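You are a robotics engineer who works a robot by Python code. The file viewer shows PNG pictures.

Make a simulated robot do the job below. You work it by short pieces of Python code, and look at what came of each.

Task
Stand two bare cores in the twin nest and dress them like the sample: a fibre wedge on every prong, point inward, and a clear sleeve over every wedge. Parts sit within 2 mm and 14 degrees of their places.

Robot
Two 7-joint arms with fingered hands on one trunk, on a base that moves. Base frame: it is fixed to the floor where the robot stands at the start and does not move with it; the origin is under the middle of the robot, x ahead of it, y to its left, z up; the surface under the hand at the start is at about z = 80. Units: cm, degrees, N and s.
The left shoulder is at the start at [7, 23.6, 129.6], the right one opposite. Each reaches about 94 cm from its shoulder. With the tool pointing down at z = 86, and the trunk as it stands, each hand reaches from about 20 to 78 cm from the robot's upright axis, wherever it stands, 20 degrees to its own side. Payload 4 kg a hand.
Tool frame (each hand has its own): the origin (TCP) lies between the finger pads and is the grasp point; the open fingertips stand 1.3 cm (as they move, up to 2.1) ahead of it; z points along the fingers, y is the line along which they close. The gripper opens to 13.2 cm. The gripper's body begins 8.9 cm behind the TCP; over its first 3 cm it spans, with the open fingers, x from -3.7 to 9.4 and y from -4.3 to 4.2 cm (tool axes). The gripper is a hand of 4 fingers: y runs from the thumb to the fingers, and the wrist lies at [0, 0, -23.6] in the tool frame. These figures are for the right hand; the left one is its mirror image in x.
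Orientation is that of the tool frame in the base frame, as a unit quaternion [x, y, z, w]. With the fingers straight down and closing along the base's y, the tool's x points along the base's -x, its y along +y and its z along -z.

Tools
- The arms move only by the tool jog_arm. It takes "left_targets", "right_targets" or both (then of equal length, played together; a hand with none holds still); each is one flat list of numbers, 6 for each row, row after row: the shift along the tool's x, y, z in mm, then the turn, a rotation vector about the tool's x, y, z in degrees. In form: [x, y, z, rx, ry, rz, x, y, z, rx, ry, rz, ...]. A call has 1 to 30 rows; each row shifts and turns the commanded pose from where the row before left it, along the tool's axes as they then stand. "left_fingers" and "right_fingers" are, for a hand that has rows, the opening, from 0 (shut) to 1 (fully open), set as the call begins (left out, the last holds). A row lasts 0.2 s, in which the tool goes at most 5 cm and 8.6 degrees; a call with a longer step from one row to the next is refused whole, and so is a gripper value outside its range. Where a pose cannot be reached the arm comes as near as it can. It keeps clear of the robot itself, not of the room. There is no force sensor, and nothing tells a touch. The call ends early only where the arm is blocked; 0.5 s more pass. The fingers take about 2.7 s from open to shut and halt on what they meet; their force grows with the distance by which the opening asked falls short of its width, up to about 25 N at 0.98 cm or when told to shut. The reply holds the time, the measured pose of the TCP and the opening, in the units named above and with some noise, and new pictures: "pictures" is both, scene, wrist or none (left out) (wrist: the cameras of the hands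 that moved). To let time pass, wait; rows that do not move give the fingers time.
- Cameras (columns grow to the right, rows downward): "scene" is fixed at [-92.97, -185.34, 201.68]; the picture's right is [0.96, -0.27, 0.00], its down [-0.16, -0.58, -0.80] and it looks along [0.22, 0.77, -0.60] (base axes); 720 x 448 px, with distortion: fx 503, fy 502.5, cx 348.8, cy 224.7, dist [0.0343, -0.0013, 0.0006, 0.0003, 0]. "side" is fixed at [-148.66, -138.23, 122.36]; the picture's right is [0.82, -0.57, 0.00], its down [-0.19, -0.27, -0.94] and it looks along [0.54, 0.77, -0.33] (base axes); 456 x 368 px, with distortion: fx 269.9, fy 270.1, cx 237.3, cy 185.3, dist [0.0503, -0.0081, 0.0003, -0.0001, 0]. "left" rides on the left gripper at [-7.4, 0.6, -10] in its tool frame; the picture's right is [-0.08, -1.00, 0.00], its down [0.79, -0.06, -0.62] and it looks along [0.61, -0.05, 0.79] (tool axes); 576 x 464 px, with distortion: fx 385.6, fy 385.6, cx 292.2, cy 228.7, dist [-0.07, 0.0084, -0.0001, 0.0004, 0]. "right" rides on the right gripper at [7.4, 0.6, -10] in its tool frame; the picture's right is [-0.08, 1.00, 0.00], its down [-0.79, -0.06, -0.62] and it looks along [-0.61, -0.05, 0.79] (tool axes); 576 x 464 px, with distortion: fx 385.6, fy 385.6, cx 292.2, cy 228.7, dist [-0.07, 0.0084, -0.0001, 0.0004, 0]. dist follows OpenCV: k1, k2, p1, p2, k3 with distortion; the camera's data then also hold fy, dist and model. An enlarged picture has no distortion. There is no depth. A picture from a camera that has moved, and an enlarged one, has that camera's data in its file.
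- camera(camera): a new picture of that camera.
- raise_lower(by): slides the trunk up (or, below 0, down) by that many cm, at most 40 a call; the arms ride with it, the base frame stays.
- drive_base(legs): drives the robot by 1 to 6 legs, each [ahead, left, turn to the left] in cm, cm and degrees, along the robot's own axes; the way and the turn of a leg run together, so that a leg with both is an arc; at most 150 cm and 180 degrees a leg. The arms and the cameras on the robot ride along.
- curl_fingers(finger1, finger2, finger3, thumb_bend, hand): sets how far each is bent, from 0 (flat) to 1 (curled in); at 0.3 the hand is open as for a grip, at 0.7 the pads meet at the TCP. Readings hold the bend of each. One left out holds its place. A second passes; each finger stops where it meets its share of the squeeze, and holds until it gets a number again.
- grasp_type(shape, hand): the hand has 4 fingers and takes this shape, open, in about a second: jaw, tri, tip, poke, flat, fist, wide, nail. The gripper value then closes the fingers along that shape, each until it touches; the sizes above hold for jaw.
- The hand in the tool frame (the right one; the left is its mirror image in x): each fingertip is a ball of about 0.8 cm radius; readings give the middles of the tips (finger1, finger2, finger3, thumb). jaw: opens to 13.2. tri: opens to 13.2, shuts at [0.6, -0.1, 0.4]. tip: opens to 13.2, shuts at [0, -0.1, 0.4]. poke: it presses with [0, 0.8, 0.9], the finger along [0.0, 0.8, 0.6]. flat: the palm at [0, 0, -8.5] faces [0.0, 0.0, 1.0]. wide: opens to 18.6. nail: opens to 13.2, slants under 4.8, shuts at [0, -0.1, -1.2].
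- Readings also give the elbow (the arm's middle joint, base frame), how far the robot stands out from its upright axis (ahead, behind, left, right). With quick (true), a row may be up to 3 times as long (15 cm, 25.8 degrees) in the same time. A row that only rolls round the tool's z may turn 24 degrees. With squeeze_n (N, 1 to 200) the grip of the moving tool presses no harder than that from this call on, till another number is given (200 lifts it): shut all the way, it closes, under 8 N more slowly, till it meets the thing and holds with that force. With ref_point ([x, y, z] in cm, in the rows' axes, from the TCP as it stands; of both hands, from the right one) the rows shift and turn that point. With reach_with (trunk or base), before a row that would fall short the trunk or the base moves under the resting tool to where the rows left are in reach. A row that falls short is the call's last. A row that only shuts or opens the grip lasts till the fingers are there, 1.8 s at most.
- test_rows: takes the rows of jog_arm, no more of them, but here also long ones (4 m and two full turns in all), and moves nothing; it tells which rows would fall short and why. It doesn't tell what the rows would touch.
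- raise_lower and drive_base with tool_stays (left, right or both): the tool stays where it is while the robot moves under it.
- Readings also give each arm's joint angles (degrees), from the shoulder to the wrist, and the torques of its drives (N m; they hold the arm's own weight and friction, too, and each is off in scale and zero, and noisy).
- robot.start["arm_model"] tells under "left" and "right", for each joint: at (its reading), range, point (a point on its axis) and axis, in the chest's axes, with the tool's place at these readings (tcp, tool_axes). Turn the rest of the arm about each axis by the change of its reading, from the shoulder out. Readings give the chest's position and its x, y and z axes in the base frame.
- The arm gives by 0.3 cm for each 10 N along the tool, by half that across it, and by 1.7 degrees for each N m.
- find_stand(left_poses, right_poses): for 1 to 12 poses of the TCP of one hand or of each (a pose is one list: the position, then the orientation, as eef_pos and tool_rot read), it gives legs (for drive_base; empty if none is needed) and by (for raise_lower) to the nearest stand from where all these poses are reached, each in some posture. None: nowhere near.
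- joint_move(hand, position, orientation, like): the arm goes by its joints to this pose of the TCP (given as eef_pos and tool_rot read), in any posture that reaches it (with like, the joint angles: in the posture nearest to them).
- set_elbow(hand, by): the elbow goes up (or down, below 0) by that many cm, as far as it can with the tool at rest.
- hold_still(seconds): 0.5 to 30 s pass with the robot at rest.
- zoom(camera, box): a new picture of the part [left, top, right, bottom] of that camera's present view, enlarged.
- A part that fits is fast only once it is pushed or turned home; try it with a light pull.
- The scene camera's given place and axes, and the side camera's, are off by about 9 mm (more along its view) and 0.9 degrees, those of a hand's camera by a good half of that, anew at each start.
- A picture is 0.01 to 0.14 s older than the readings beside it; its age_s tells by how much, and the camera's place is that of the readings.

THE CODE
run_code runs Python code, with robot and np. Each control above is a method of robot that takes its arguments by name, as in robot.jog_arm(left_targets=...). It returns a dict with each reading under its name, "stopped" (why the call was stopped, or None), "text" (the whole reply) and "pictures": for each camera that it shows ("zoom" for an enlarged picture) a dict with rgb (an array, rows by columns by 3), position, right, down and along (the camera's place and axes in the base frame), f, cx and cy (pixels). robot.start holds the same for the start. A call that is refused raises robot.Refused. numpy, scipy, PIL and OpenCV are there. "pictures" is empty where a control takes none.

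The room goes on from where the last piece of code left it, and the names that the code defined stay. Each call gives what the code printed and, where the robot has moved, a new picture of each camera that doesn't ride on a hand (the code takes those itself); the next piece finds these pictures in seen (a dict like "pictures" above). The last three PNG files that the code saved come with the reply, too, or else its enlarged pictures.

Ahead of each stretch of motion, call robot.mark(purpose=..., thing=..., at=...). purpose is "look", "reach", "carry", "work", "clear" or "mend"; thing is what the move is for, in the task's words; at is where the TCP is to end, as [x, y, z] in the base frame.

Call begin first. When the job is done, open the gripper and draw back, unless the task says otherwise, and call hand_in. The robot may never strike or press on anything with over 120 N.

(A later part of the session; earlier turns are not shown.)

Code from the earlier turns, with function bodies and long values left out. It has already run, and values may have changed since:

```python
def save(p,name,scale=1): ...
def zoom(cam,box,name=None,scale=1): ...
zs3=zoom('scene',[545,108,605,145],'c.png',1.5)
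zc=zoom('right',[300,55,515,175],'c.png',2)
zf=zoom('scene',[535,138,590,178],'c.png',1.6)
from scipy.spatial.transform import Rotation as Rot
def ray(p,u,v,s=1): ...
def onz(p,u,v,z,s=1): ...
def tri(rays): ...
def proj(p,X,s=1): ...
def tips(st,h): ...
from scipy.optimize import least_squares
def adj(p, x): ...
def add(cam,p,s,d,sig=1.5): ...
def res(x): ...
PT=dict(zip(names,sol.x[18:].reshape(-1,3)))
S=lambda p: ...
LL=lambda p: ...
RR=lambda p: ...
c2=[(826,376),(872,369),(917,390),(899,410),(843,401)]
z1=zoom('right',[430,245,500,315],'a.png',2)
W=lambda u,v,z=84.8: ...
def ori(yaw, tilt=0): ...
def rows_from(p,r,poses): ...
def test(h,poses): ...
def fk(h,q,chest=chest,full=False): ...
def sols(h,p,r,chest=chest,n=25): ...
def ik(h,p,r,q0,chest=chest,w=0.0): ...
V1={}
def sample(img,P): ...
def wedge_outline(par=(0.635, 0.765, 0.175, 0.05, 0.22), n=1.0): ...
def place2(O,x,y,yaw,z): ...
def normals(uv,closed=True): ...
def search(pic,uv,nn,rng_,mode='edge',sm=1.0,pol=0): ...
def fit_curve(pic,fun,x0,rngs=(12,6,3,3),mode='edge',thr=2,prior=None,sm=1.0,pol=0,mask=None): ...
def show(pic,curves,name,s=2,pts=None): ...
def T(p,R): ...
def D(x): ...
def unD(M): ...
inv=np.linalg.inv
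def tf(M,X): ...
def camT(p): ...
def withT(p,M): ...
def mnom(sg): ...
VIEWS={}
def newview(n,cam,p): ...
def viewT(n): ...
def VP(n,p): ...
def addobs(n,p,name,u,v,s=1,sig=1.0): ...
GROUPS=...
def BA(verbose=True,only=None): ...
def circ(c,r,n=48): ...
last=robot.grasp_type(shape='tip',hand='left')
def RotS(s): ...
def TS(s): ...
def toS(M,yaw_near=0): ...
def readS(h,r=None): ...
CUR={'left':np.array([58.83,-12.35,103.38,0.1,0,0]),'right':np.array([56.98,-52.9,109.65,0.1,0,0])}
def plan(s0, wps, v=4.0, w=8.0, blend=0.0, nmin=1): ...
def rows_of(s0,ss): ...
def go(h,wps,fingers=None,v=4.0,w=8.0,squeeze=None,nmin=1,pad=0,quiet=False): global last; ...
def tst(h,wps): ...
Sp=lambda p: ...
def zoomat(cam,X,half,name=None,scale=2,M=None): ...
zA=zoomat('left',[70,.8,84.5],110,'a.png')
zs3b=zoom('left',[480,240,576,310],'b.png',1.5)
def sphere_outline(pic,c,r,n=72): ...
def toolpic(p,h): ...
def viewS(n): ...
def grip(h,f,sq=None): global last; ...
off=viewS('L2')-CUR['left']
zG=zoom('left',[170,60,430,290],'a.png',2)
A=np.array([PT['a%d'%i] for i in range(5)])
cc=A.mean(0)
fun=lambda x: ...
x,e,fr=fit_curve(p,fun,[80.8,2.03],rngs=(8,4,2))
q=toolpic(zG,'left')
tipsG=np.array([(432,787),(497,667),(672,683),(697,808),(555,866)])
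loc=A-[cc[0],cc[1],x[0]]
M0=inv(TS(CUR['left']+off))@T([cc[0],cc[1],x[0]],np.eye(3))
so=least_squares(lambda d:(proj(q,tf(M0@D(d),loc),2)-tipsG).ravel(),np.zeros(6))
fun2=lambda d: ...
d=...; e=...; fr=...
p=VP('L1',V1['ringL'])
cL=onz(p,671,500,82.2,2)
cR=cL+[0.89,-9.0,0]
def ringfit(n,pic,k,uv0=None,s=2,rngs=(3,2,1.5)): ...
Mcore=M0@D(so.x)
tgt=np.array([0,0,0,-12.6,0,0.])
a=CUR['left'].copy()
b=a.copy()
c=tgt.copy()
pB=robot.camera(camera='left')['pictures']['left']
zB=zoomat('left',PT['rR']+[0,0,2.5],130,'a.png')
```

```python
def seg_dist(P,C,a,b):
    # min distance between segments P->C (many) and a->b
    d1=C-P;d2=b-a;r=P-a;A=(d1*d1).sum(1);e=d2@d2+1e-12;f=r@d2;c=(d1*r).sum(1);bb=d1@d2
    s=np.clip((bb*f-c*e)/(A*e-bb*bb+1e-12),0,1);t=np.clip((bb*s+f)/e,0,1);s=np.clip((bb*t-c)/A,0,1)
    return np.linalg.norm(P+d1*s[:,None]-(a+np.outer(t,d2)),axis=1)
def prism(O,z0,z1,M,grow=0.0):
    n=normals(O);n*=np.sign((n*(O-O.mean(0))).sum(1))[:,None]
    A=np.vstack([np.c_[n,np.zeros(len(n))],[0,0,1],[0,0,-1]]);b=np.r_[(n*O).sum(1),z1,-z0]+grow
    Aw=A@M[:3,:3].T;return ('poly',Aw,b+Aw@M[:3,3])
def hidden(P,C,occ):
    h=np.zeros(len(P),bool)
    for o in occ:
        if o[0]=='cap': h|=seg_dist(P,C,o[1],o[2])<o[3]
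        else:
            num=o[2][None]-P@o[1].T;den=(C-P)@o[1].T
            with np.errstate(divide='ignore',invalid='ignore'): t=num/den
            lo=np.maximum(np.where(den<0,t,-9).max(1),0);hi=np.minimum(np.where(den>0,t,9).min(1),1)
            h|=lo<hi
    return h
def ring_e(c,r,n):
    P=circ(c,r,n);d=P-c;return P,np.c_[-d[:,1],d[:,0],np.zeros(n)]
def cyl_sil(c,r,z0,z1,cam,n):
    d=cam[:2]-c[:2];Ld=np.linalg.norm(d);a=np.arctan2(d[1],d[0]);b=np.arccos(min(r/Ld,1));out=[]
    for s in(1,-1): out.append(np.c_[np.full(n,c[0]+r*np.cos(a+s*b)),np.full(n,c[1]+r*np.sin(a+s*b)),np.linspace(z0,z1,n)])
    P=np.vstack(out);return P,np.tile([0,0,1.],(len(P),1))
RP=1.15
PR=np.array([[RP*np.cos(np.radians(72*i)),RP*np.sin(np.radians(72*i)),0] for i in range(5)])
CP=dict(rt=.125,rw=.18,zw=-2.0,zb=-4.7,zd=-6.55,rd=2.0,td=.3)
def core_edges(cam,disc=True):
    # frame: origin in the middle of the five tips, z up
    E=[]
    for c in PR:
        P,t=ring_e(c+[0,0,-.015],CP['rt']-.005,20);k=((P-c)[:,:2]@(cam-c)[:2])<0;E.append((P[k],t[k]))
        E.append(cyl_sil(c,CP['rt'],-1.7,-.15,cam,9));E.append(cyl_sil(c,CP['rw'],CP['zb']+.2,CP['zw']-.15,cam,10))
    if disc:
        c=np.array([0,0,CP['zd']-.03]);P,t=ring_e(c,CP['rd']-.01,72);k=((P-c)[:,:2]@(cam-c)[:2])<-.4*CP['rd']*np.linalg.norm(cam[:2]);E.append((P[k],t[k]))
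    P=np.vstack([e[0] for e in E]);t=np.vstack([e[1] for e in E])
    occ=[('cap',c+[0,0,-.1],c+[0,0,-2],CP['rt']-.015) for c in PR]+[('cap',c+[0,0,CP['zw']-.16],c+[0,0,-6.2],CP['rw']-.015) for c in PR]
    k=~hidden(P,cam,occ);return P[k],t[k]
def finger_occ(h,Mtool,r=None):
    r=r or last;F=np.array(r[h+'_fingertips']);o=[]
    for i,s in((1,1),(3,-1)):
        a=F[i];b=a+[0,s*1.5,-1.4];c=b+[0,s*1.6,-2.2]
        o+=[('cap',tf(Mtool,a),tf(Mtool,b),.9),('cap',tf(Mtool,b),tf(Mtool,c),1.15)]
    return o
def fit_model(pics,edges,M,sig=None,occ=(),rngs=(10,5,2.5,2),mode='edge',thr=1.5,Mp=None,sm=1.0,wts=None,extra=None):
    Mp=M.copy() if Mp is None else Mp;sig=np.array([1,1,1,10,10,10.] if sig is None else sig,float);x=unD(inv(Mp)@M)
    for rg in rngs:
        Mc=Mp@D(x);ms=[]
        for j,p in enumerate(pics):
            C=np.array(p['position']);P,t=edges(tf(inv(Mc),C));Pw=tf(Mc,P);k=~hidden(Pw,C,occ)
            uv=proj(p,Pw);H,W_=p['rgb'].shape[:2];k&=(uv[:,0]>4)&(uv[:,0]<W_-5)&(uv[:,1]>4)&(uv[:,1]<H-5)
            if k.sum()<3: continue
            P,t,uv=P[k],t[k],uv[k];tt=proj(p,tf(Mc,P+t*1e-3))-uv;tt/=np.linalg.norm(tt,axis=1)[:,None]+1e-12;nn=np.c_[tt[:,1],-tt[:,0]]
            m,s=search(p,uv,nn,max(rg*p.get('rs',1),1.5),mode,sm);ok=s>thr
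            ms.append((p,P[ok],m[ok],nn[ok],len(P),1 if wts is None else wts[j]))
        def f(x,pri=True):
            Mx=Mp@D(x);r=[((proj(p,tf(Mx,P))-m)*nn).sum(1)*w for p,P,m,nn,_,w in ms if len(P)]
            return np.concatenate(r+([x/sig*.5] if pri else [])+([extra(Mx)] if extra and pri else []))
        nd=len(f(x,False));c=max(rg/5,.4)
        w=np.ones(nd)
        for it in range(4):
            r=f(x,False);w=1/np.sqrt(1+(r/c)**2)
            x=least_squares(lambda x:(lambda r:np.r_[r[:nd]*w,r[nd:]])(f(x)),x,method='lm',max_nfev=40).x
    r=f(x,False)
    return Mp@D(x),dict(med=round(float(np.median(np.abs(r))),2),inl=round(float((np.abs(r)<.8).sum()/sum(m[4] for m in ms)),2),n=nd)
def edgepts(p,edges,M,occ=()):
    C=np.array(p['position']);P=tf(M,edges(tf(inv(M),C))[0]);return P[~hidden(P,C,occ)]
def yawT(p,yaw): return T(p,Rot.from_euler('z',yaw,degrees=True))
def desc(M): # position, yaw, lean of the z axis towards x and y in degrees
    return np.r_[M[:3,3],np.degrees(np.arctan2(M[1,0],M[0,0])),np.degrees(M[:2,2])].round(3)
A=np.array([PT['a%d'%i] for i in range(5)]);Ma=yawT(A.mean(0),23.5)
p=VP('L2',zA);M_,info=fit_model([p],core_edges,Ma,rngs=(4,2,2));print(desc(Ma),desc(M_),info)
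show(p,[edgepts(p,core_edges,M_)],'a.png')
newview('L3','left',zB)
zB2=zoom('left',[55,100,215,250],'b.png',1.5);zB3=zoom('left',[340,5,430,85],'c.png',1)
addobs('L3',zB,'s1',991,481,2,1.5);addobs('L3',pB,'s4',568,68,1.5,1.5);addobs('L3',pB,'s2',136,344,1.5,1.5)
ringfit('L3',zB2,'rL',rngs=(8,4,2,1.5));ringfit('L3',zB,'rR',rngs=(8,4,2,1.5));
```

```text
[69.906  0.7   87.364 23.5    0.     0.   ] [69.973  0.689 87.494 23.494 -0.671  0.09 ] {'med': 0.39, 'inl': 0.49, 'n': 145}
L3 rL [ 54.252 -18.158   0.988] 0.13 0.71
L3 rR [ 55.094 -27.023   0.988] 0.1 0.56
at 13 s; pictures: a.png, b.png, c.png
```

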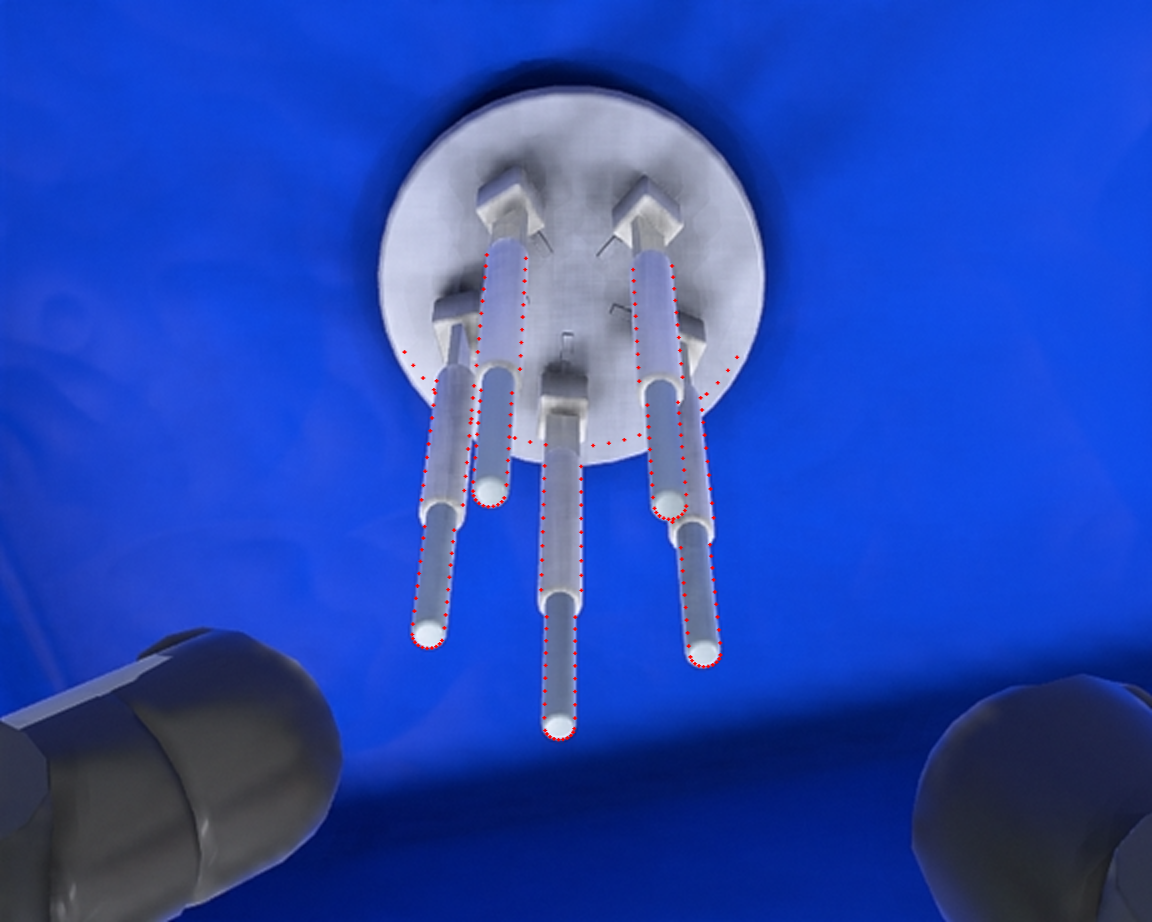

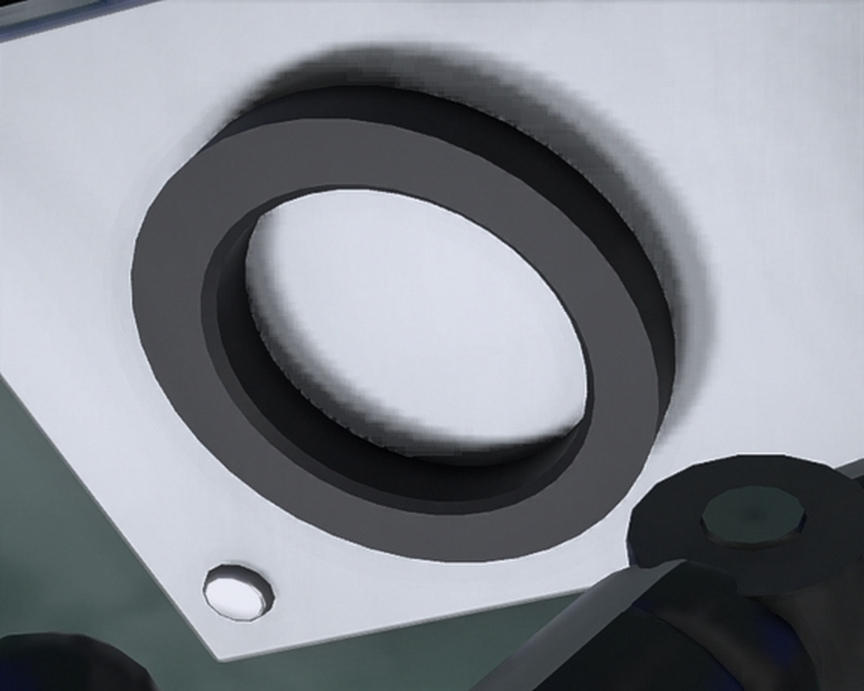

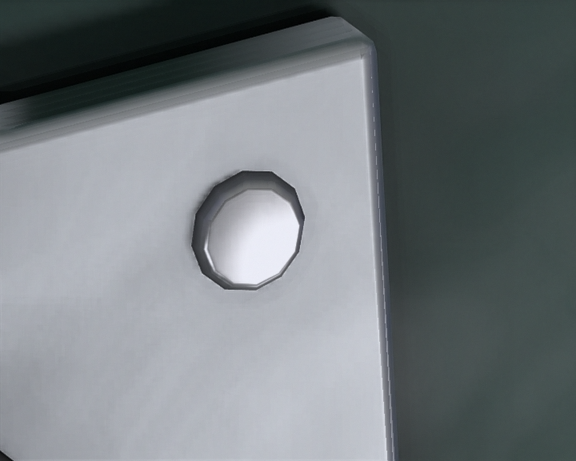

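```python
addobs('L3',zB3,'s4',254,237,1,1.5);addobs('L3',zB2,'s2',234,597,1.5,1.5)
VIEWS['R0']['obs'].pop('rL');addobs('R0',zc,'rL',801,479,2,3)
BA()
def core_edges(cam,disc=True,CP=CP,full=False):
    E=[]
    for c in PR:
        P,t=ring_e(c+[0,0,-CP['dt']],CP['rt']-.005,20);k=((P-c)[:,:2]@(cam-c)[:2])<0;E.append((P[k],t[k]))
        E.append(cyl_sil(c,CP['rt'],-1.7,-.15,cam,9));E.append(cyl_sil(c,CP['rw'],CP['zb']+.3,CP['zw']-.15,cam,10))
    if disc:
        c=np.array([0,0,CP['zd']]);P,t=ring_e(c,CP['rd'],72);k=((P-c)[:,:2]@(cam-c)[:2])<0;E.append((P[k],t[k]))
        c=np.array([0,0,CP['zd']-CP['td']]);P,t=ring_e(c,CP['rd'],72);k=((P-c)[:,:2]@(cam-c)[:2])>.5*CP['rd']*np.linalg.norm(cam[:2]);E.append((P[k],t[k]))
    P=np.vstack([e[0] for e in E]);t=np.vstack([e[1] for e in E])
    occ=[('cap',c+[0,0,-.14],c+[0,0,-2],CP['rt']-.015) for c in PR]+[('cap',c+[0,0,CP['zw']-.16],c+[0,0,-6.2],CP['rw']-.015) for c in PR]
    k=~hidden(P,cam,occ)
    return (P,t,k) if full else (P[k],t[k])
def fit_shape(pms,edges,par,keys,rngs=(5,3,2),mode='edge',sigpose=(.1,.1,.1,.2,.2,2),sm=1.0):
    par=dict(par);n=len(keys);x=np.r_[[par[k] for k in keys],np.zeros(6*len(pms))]
    for rg in rngs:
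        ms=[]
        for j,(ps_,M,occ) in enumerate(pms):
          for p in ps_:
            Mc=M@D(x[n+6*j:n+6*j+6]);C=np.array(p['position']);cl=tf(inv(Mc),C)
            P,t,k=edges(cl,{**par,**dict(zip(keys,x))});Pw=tf(Mc,P);k=k&~hidden(Pw,C,occ);uv=proj(p,Pw)
            tt=proj(p,tf(Mc,P+t*1e-3))-uv;tt/=np.linalg.norm(tt,axis=1)[:,None]+1e-12;nn=np.c_[tt[:,1],-tt[:,0]]
            m,s=search(p,uv,nn,rg,mode,sm);k&=s>1.5;ms.append((j,p,M,cl,k,m,nn))
        def f(x):
            pp={**par,**dict(zip(keys,x))}
            return np.concatenate([((proj(p,tf(M@D(x[n+6*j:n+6*j+6]),edges(cl,pp)[0]))-m)*nn).sum(1)[k] for j,p,M,cl,k,m,nn in ms]+[(x[n:].reshape(-1,6)/sigpose).ravel()*.3])
        so=least_squares(f,x,loss='cauchy',f_scale=max(rg/5,.4),x_scale='jac');x=so.x
    print('med',np.median(np.abs(so.fun)),x[n:].reshape(-1,6))
    return {k:round(float(v),4) for k,v in zip(keys,x)}
CP.update(dt=.015,zd=-6.42,td=.2,rt=.133,rw=.188)
A=np.array([PT['a%d'%i] for i in range(5)]);Ma=yawT(A.mean(0),23.5);print(np.linalg.norm(A-A.mean(0),axis=1))
p=VP('L2',zA)
r=fit_shape([([p],Ma,[])],lambda c,P:core_edges(c,True,P,True),CP,['rt','rw','zd','rd','td'],sigpose=(.02,.02,.02,.03,.03,1));print(r);CP.update(r)
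Tt=VIEWS['L3']['Tr']@D(VIEWS['L3']['d']);p=VP('L3',zB)
zBs=zoomat('scene',PT['rR']+[0,0,4],14);ps_=Sp(zBs);ps_['rs']=.6
M0_=Tt@Mcore@T([0,0,6.41],Rot.from_euler('z',23.5,degrees=True))
Mh,info=fit_model([p],core_edges,M0_,occ=finger_occ('left',Tt));print(desc(Mh),info)
print('disc',tf(Mh,[0,0,-6.6]),'ring',PT['rR'],'tool',viewS('L3')-CUR['left'])
show(p,[edgepts(p,core_edges,Mh,finger_occ('left',Tt))],'a.png');show(ps_,[edgepts(ps_,core_edges,Mh),circ(PT['rR'],2.87)],'b.png',1.5);
```

```text
scene [ 0.274  0.222 -0.03  -1.616  0.323  0.466]
left [ 0.14   0.078 -0.219  0.053 -0.253 -0.089]
right [-0.264  0.203 -1.029  0.307 -0.106 -0.308]
S [0. 0. 0. 0. 0. 0.] rms 0.44 []
L0 [ 0.005  0.013 -0.029  0.026  0.01  -0.024] rms 0.48 []
R0 [ 0.01   0.001 -0.015 -0.025  0.032 -0.004] rms 0.56 []
L1 [-0.039 -0.117  0.071  0.026 -0.048  0.049] rms 0.41 []
R1 [-0.005 -0.007  0.001  0.043 -0.001 -0.014] rms 0.54 []
L2 [ 0.043  0.052  0.002 -0.04   0.058  0.116] rms 0.25 []
L3 [-0.01   0.02  -0.043 -0.037 -0.023 -0.138] rms 0.36 []
[1.145 1.152 1.148 1.151 1.156]
med 0.11193236702604963 [[ 0.003  0.001 -0.01   0.088  0.002 -0.338]]
{'rt': 0.1429, 'rw': 0.2042, 'zd': -6.321, 'rd': 1.9896, 'td': 0.2303}
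[ 54.958 -26.948  90.198  21.671  -0.222   1.046] {'med': 0.17, 'inl': 0.69, 'n': 153}
disc [ 54.984 -27.068  83.599] ring [ 55.114 -26.949  82.364] tool [-0.086  0.033  0.048  0.238  0.129  0.452]
at 13 s; pictures: a.png, b.png
```

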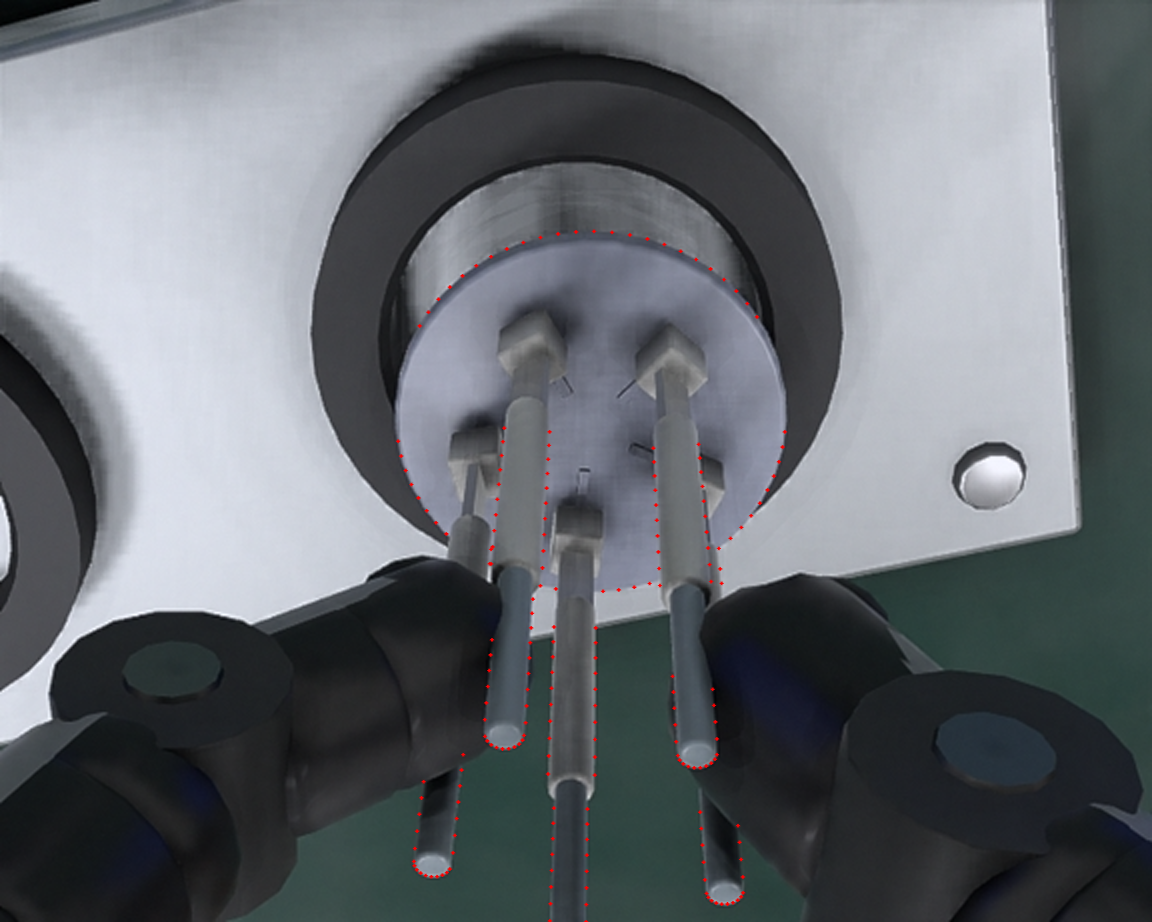

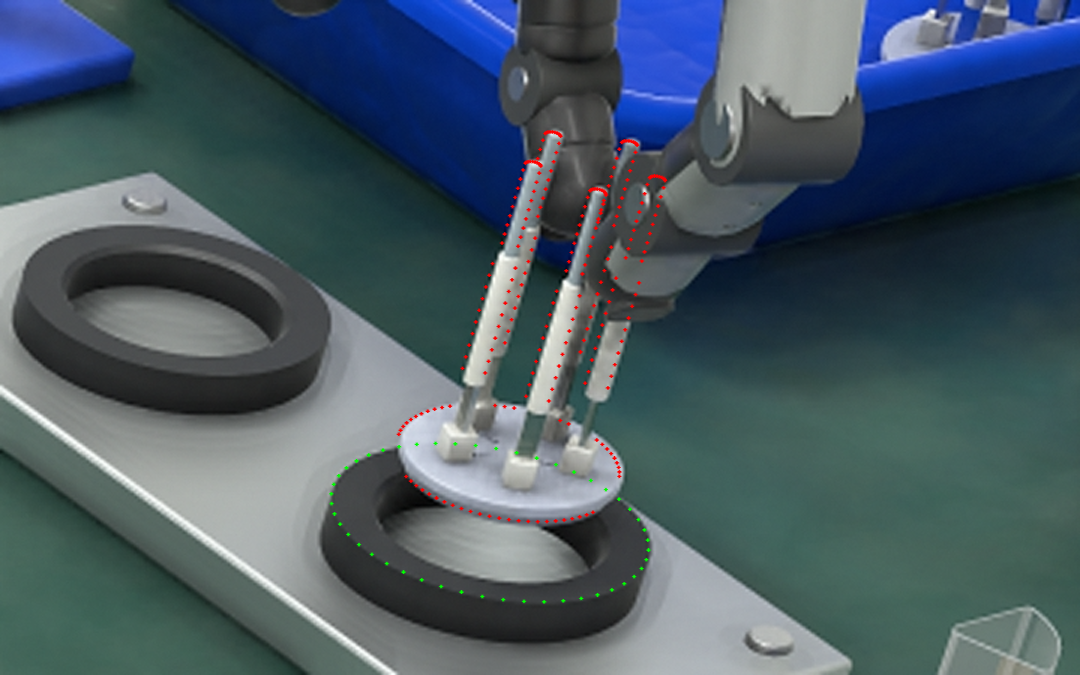

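```python
def cmd_for(h,Tt,Mh,Md):
    # command state that takes the held thing from Mh to Md; Tt = true tool pose now
    Tdes=Md@inv(Mh)@Tt
    return toS(TS(CUR[h])@inv(Tt)@Tdes,CUR[h][3])
yaw=desc(Mh)[3];rc=PT['rR']
w1=cmd_for('left',Tt,Mh,yawT([rc[0],rc[1],82.8+6.62],yaw));w2=cmd_for('left',Tt,Mh,yawT([rc[0],rc[1],81.42+6.62],yaw))
print(w1,w2)
robot.mark(purpose='carry',thing='bare core',at=[float(x) for x in w2[:3]])
go('left',[w1,w2],v=[.6,.5],pad=1)
def snap(h,X,half):
    z=zoomat(h,X,half);return z
zC=zoomat('left',PT['rR']+[0,0,2.8],135)
q=toolpic(zC,'left');Mrel=inv(Tt)@Mh
M2,info=fit_model([q],core_edges,Mrel,occ=finger_occ('left',np.eye(4)));print('slip in hand',unD(inv(Mrel)@M2),info)
show(q,[edgepts(q,core_edges,M2,finger_occ('left',np.eye(4)))],'a.png');zoomat('scene',PT['rR']+[0,0,3],14,'b.png',1.2);
```

```text
[ 55.763 -26.77   88.303 -12.593  -0.974   0.441] [ 55.774 -26.769  86.923 -12.593  -0.974   0.441]
left cmd [ 55.77 -26.77  86.92 -12.59  -0.97   0.44] read-cmd [ 0.08  0.13  0.15  0.08 -0.24  0.04] w 1.17 j [93.5, -4.9, -115.4, 88.3, -65.5, 4.3, -99.2] t 14.2
slip in hand [-0.015  0.011  0.029 -0.085  0.453  0.09 ] {'med': 0.31, 'inl': 0.58, 'n': 148}
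at 14 s; pictures: scene, side, a.png, b.png
```

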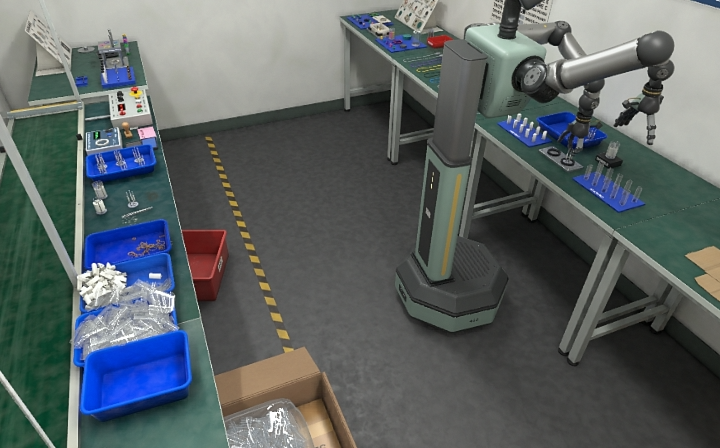

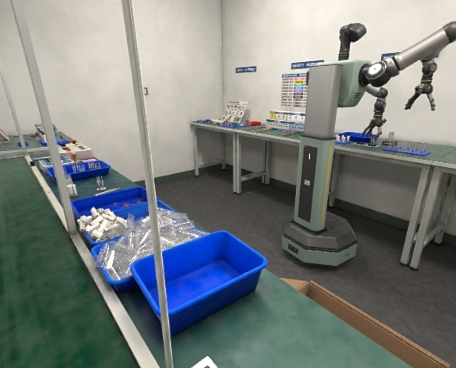

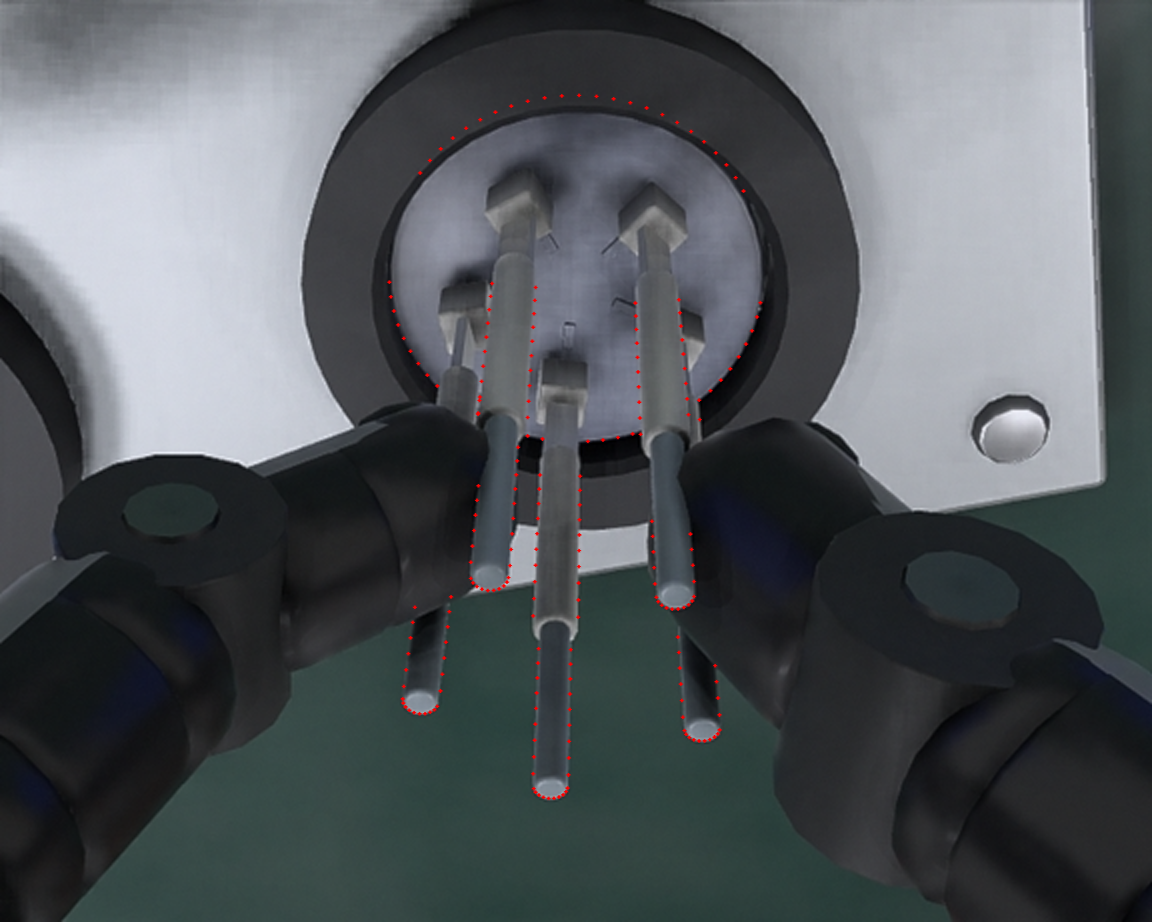

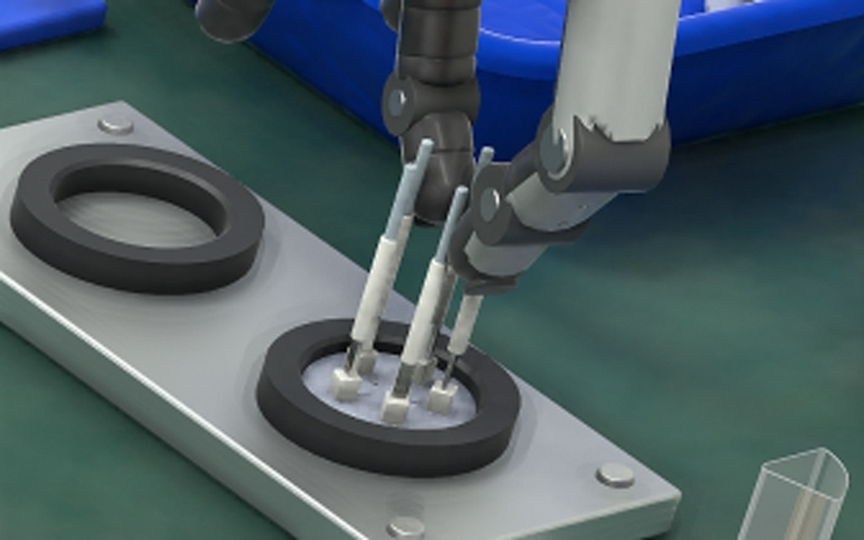

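```python
print('rim inner',onz(VP('R0',z1),175,400,85.2,2),onz(VP('R0',z1),140,760,85.2,2),onz(VP('R0',z1),450,905,85.2,2))
P=np.array([onz(Sp(zs3),*a,87.33,1.5) for a in c2]);m=P.mean(0);print(m)
P=[onz(VP('R0',z1),*a,87.33,2) for a in [(578,747),(685,670),(635,817)]];print(P)
robot.mark(purpose='clear',thing='bare core',at=[55.8,-26.8,90.5])
grip('left',0.23)
zD=zoomat('left',PT['rR']+[0,0,2.8],135);zD2=zoom('left',[30,110,200,270])
newview('L4','left',zD)
tg2=np.array([0,0,0,16.8,0,-8.]);tg2[:3]=m-RotS([0,0,0,16.8,0,0]).apply([.49,-.3,0]);tg2[2]=90
a=CUR['left'].copy();a[2]=90.3;b=np.array([62,-22.5,91.5,-3,0,-2.5]);c=tg2.copy();c[:3]+=[-2,-1.2,1]
tst('left',[a,b,c,tg2,tg2-[0,0,4,0,0,0]])
robot.mark(purpose='reach',thing='bare core',at=[float(tg2[0]),float(tg2[1]),86.3])
go('left',[a,b,c,tg2],v=[1.5,3.5,3.5,2],pad=1)
pE=robot.camera(camera='left')['pictures']['left'];save(pE,'l.png',1.5)
zE=zoomat('left',[m[0],m[1],84.5],115)
newview('L5','left',zE)
p=VP('L5',zE);Tt=VIEWS['L5']['Tr']
Mb,info=fit_model([p],core_edges,yawT(m,-19.2),rngs=(25,12,6,3,2),sig=[1,1,.1,.1,.1,10]);print(desc(Mb),info)
show(p,[edgepts(p,core_edges,Mb)],'a.png');
```

```text
rim inner [ 74.336 -17.566  85.2  ] [ 79.743 -17.113  85.2  ] [ 82.375 -13.384  85.2  ]
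[ 77.272 -12.668  87.33 ]
[array([ 77.342, -13.762,  87.33 ]), array([ 76.27 , -12.943,  87.33 ]), array([ 78.453, -12.974,  87.33 ])]
left width 3.08 tips [0.02, 2.24, 0.49] [0.0, -2.46, 0.31] None t 15.9
every row is in reach
left fingertips at the last pose, as now bent (base frame): [[76.8, -1.9, 87.4], [77.1, -9.9, 85.5], [72.4, -3.2, 86.7], [78.4, -14.5, 85.6]]
left cmd [ 77.65 -12.24  90.    16.8    0.    -8.  ] read-cmd [ 0.11  0.04  0.06  0.03 -0.03  0.34] w 3.11 j [94.4, 4.6, -119.8, 59.7, -64.0, 10.5, -104.8] t 18.8
[ 77.442 -12.563  87.259 -19.15    0.089  -0.077] {'med': 0.1, 'inl': 0.79, 'n': 237}
at 19 s; pictures: scene, side, l.png, a.png
```

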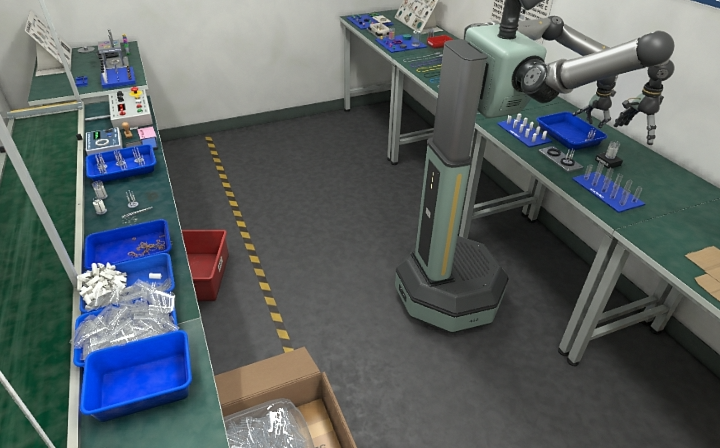

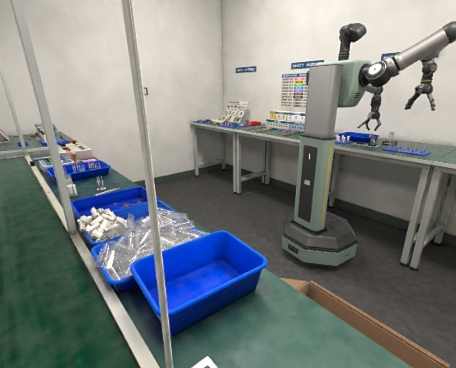

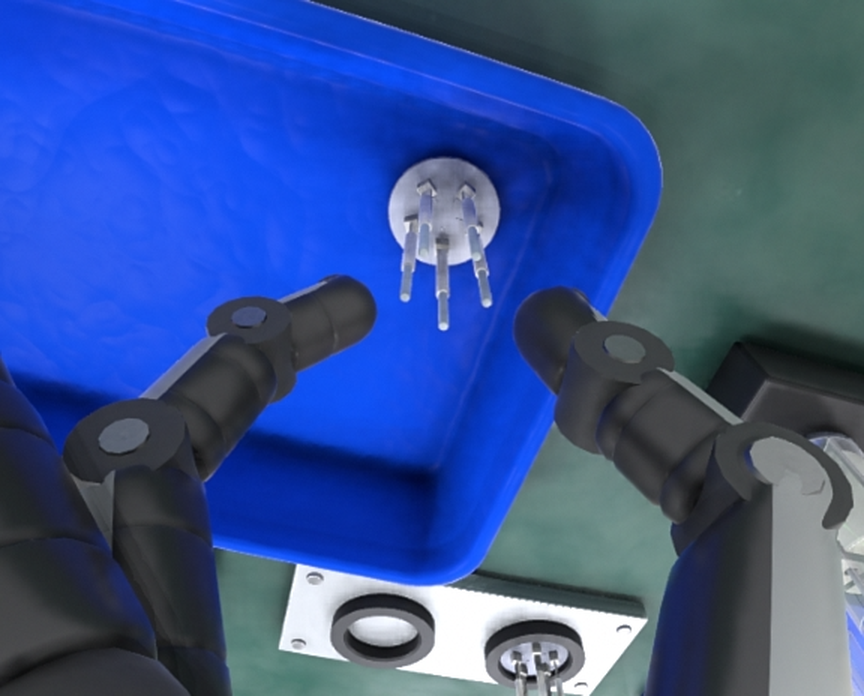

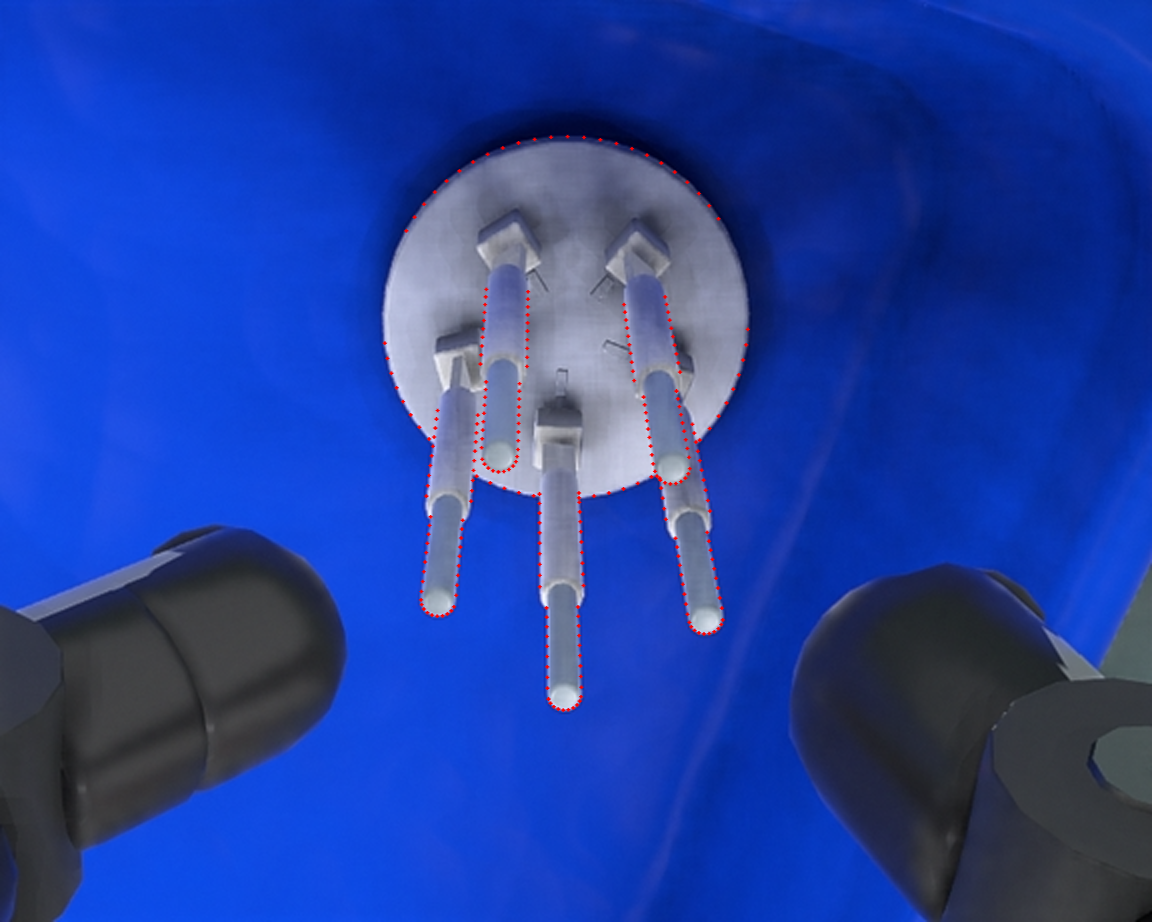

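```python
zE2=zoom('left',[180,360,310,464]);zE3=zoom('left',[310,360,440,464])
def screwfit(n,pic,k,rngs=(8,4,2)):
    # silhouette of the screw head: far half of its top and near half of its foot
    p=VP(n,pic);M,info=fit_model([p],screw_edges,yawT(PT[k],0),sig=[1,1,1e-3,1e-3,1e-3,1e-3],rngs=rngs)
    if info['inl']>.3: addobs(n,pic,k,*proj(p,M[:3,3])[0],1,.7)
    return M,info
SP=dict(r=.385,h=.17,d=.03)
def screw_edges(cam,SP=SP,full=False):
    c=np.array([0,0,-SP['d']]);P,t=ring_e(c,SP['r'],36);k=(P[:,:2]@cam[:2])<0
    c=np.array([0,0,-SP['h']]);P2,t2=ring_e(c,SP['r'],36);k2=(P2[:,:2]@cam[:2])>0
    P=np.vstack([P[k],P2[k2]]);t=np.vstack([t[k],t2[k2]])
    return (P,t,np.ones(len(P),bool)) if full else (P,t)
sets=[('L1',V1['ringL'],'s2'),('L1',V1['ringL'],'s3'),('L1',V1['ringR'],'s1'),('L1',V1['ringR'],'s4'),('L2',zs3b,'s3'),('L3',zB,'s1'),('L3',zB2,'s2'),('L3',zB3,'s4')]
r=fit_shape([([VP(n,p)],yawT(PT[k],0),[]) for n,p,k in sets],lambda c,P:screw_edges(c,P,True),SP,['r','h','d'],rngs=(6,4,2),sigpose=(.01,.01,.001,.01,.01,.01));print(r);SP.update(r)
for n,p,k in sets+[('L5',zE2,'s2'),('L5',zE2,'s3'),('L5',zE3,'s4'),('L4',zD,'s1')]:
    M,info=screwfit(n,p,k,(12,6,3,2));print(n,k,(M[:3,3]-PT[k]).round(3),info)
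ringfit('L5',zE2,'rL',rngs=(8,4,2,1.5));ringfit('L5',zE3,'rR',rngs=(8,4,2,1.5));ringfit('L4',zD,'rR',rngs=(8,4,2,1.5));ringfit('L4',zD2,'rL',rngs=(8,4,2,1.5))
Tc=viewT('L5');Mb_cam=inv(Tc)@Mb
for i in range(5):
    k='b%d'%i;X=tf(Mb,PR[i]);PT[k]=X;addobs('L5',zE,k,*proj(VP('L5',zE),X)[0],1,.5)
for k,a in zip(['b0','b1','b2','b3','b4'],[c2[2],c2[1],c2[0],c2[4],c2[3]]): addobs('S',zs3,k,*a,1.5,2)
for k,a in dict(b4=(578,747),b3=(685,670),b0=(635,817)).items(): addobs('R0',z1,k,*a,2,2)
GROUPS['a']+=['b%d'%i for i in range(5)]
BA()
Mb=viewT('L5')@Mb_cam;print(desc(Mb),PT['b0'],PT['rL'],PT['rR'])
```

```text
med 0.26015539616900657 [[-0.001 -0.029  0.    -0.     0.    -0.   ]
 [ 0.043  0.014 -0.     0.    -0.     0.   ]
 [-0.022  0.003 -0.     0.    -0.    -0.   ]
 [ 0.015  0.014 -0.     0.    -0.     0.   ]
 [-0.003  0.008  0.    -0.     0.001 -0.   ]
 [-0.008  0.028  0.     0.     0.     0.   ]
 [-0.023  0.002  0.    -0.    -0.     0.   ]
 [ 0.043  0.011 -0.     0.    -0.    -0.   ]]
{'r': 0.3992, 'h': 0.2016, 'd': 0.0297}
L1 s2 [-0.008 -0.028  0.   ] {'med': 0.36, 'inl': 0.44, 'n': 23}
L1 s3 [ 0.041  0.014 -0.   ] {'med': 0.3, 'inl': 0.64, 'n': 28}
L1 s1 [-0.017  0.001 -0.   ] {'med': 0.45, 'inl': 0.56, 'n': 24}
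L1 s4 [ 0.016  0.012 -0.   ] {'med': 0.35, 'inl': 0.69, 'n': 27}
L2 s3 [ 0.003 -0.005  0.   ] {'med': 0.3, 'inl': 0.53, 'n': 24}
L3 s1 [-0.01   0.028  0.   ] {'med': 0.4, 'inl': 0.58, 'n': 27}
L3 s2 [-0.031 -0.    -0.   ] {'med': 0.29, 'inl': 0.67, 'n': 26}
L3 s4 [ 0.044  0.009 -0.   ] {'med': 0.3, 'inl': 0.44, 'n': 18}
L5 s2 [ 0.092 -0.005  0.   ] {'med': 0.29, 'inl': 0.42, 'n': 22}
L5 s3 [0.121 0.013 0.   ] {'med': 0.49, 'inl': 0.53, 'n': 24}
L5 s4 [0.15  0.047 0.   ] {'med': 0.24, 'inl': 0.67, 'n': 30}
L4 s1 [ 0.061 -0.023  0.   ] {'med': 0.36, 'inl': 0.47, 'n': 22}
L5 rL [ 54.417 -17.965   0.995] 0.08 0.83
L5 rR [ 55.299 -26.882   0.994] 0.08 0.8
L4 rR [ 55.2   -26.996   0.995] 0.08 0.8
L4 rL [ 54.342 -18.059   0.996] 0.08 0.54
scene [ 0.171  0.466 -0.012 -1.606  0.371  0.335]
left [ 0.078  0.056 -0.249  0.053 -0.184 -0.13 ]
right [-0.224  0.221 -0.994  0.188 -0.08  -0.385]
S [0. 0. 0. 0. 0. 0.] rms 0.49 []
L0 [ 0.001  0.002 -0.026  0.048  0.002 -0.021] rms 0.51 []
R0 [ 0.02   0.002 -0.005 -0.013  0.043 -0.011] rms 0.56 []
L1 [-0.054 -0.117  0.07   0.027 -0.096  0.005] rms 0.46 []
R1 [-0.014 -0.006 -0.009  0.033 -0.02  -0.011] rms 0.57 []
L2 [ 0.026  0.077  0.007 -0.044  0.058  0.079] rms 0.24 []
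L3 [-0.044  0.012 -0.028 -0.05  -0.016 -0.047] rms 0.55 []
L4 [ 0.038  0.018 -0.    -0.02   0.014 -0.051] rms 0.12 []
L5 [ 0.026 -0.014 -0.02   0.016  0.03   0.039] rms 0.39 []
[ 77.433 -12.532  87.291 -19.12    0.101  -0.021] [ 78.536 -12.898  87.337] [ 54.314 -17.981  82.35 ] [ 55.196 -26.927  82.354]
at 19 s; pictures: 109_zoom.png, 110_zoom.png
```

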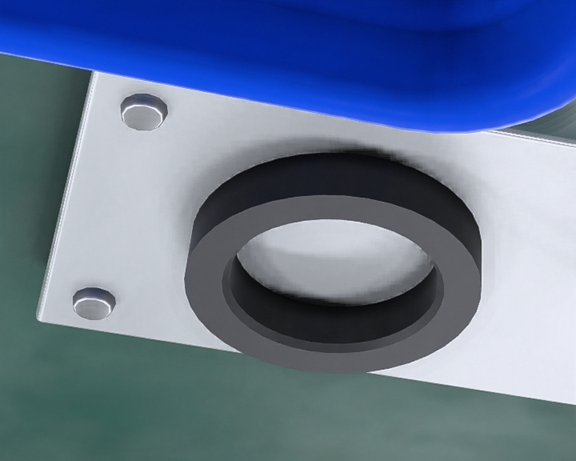

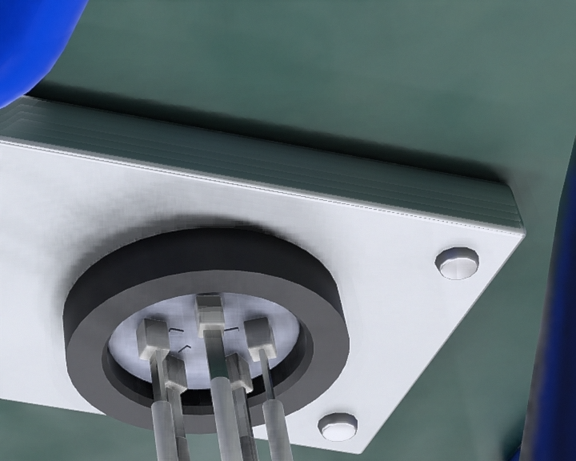

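```python
def toolT(n): v=VIEWS[n];return v['Tr']@D(v['d'])
Tt=toolT('L5');m=Mb[:3,3]
g=np.array([0,0,0,16.9,0,-8.]);ball=m-RotS([0,0,0,16.9,0,0]).apply([.49,-.2,0]);ball[2]=85.95
g[:3]=ball-RotS(g).apply([0,0,.4])
w=toS(TS(CUR['left'])@inv(Tt)@TS(g),CUR['left'][3]);print(g,w)
robot.mark(purpose='reach',thing='bare core',at=[float(x) for x in g[:3]])
w0=w.copy();w0[2]+=2.5
go('left',[w0,w],v=1.3)
grip('left',0,4)
Mrel=inv(TS(g))@Mb
zF=zoom('left',[160,70,440,300]);q=toolpic(zF,'left')
Mrel2,info=fit_model([q],core_edges,Mrel,occ=finger_occ('left',np.eye(4)),rngs=(14,8,4,2));print(unD(inv(Mrel)@Mrel2),info)
show(q,[edgepts(q,core_edges,Mrel2,finger_occ('left',np.eye(4)))],'a.png',1.5)
if info['inl']>.5 and 1.0<last['left_grip_width']<1.5:
    rc=PT['rL'];Td=yawT([rc[0],rc[1],83.4+6.62],desc(TS(g)@Mrel2)[3])@inv(Mrel2);tgt=toS(Td,16)
    tgt-=(g-w)
    robot.mark(purpose='carry',thing='bare core',at=[float(tgt[0]),float(tgt[1]),87.0])
    a=CUR['left'].copy();a[2]=92.2;b=a.copy();b[:3]+=[-3,-.5,.8];c=tgt.copy();c[:3]=[60,-16.7,92.8];d=tgt.copy();d[:3]+=[1,.2,2]
    go('left',[a,b,c,d,tgt],v=[2,3,3.5,3,1.5],pad=1)
    zH=zoomat('left',rc+[0,0,2.8],140,'b.png',1.5);pH=robot.camera(camera='left')['pictures']['left'];save(pH,'l.png',1.3)
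```

```text
[ 77.79  -12.215  86.346  16.9     0.     -8.   ] [ 77.854 -12.288  86.34   16.905   0.144  -8.271]
left cmd [ 77.85 -12.29  86.34  16.9    0.14  -8.27] read-cmd [ 0.27  0.07 -0.16  0.04 -0.08  0.05] w 3.11 j [90.4, 2.9, -121.4, 55.7, -60.8, 9.4, -105.8] t 20.3
left width 0.96 tips [0.02, 1.4, 0.68] [0.03, -1.49, 0.34] None t 22.5
[-0.05   0.091  0.102 -1.054 -0.53  -2.665] {'med': 0.15, 'inl': 0.69, 'n': 154}
at 23 s; pictures: scene, side, a.png
```

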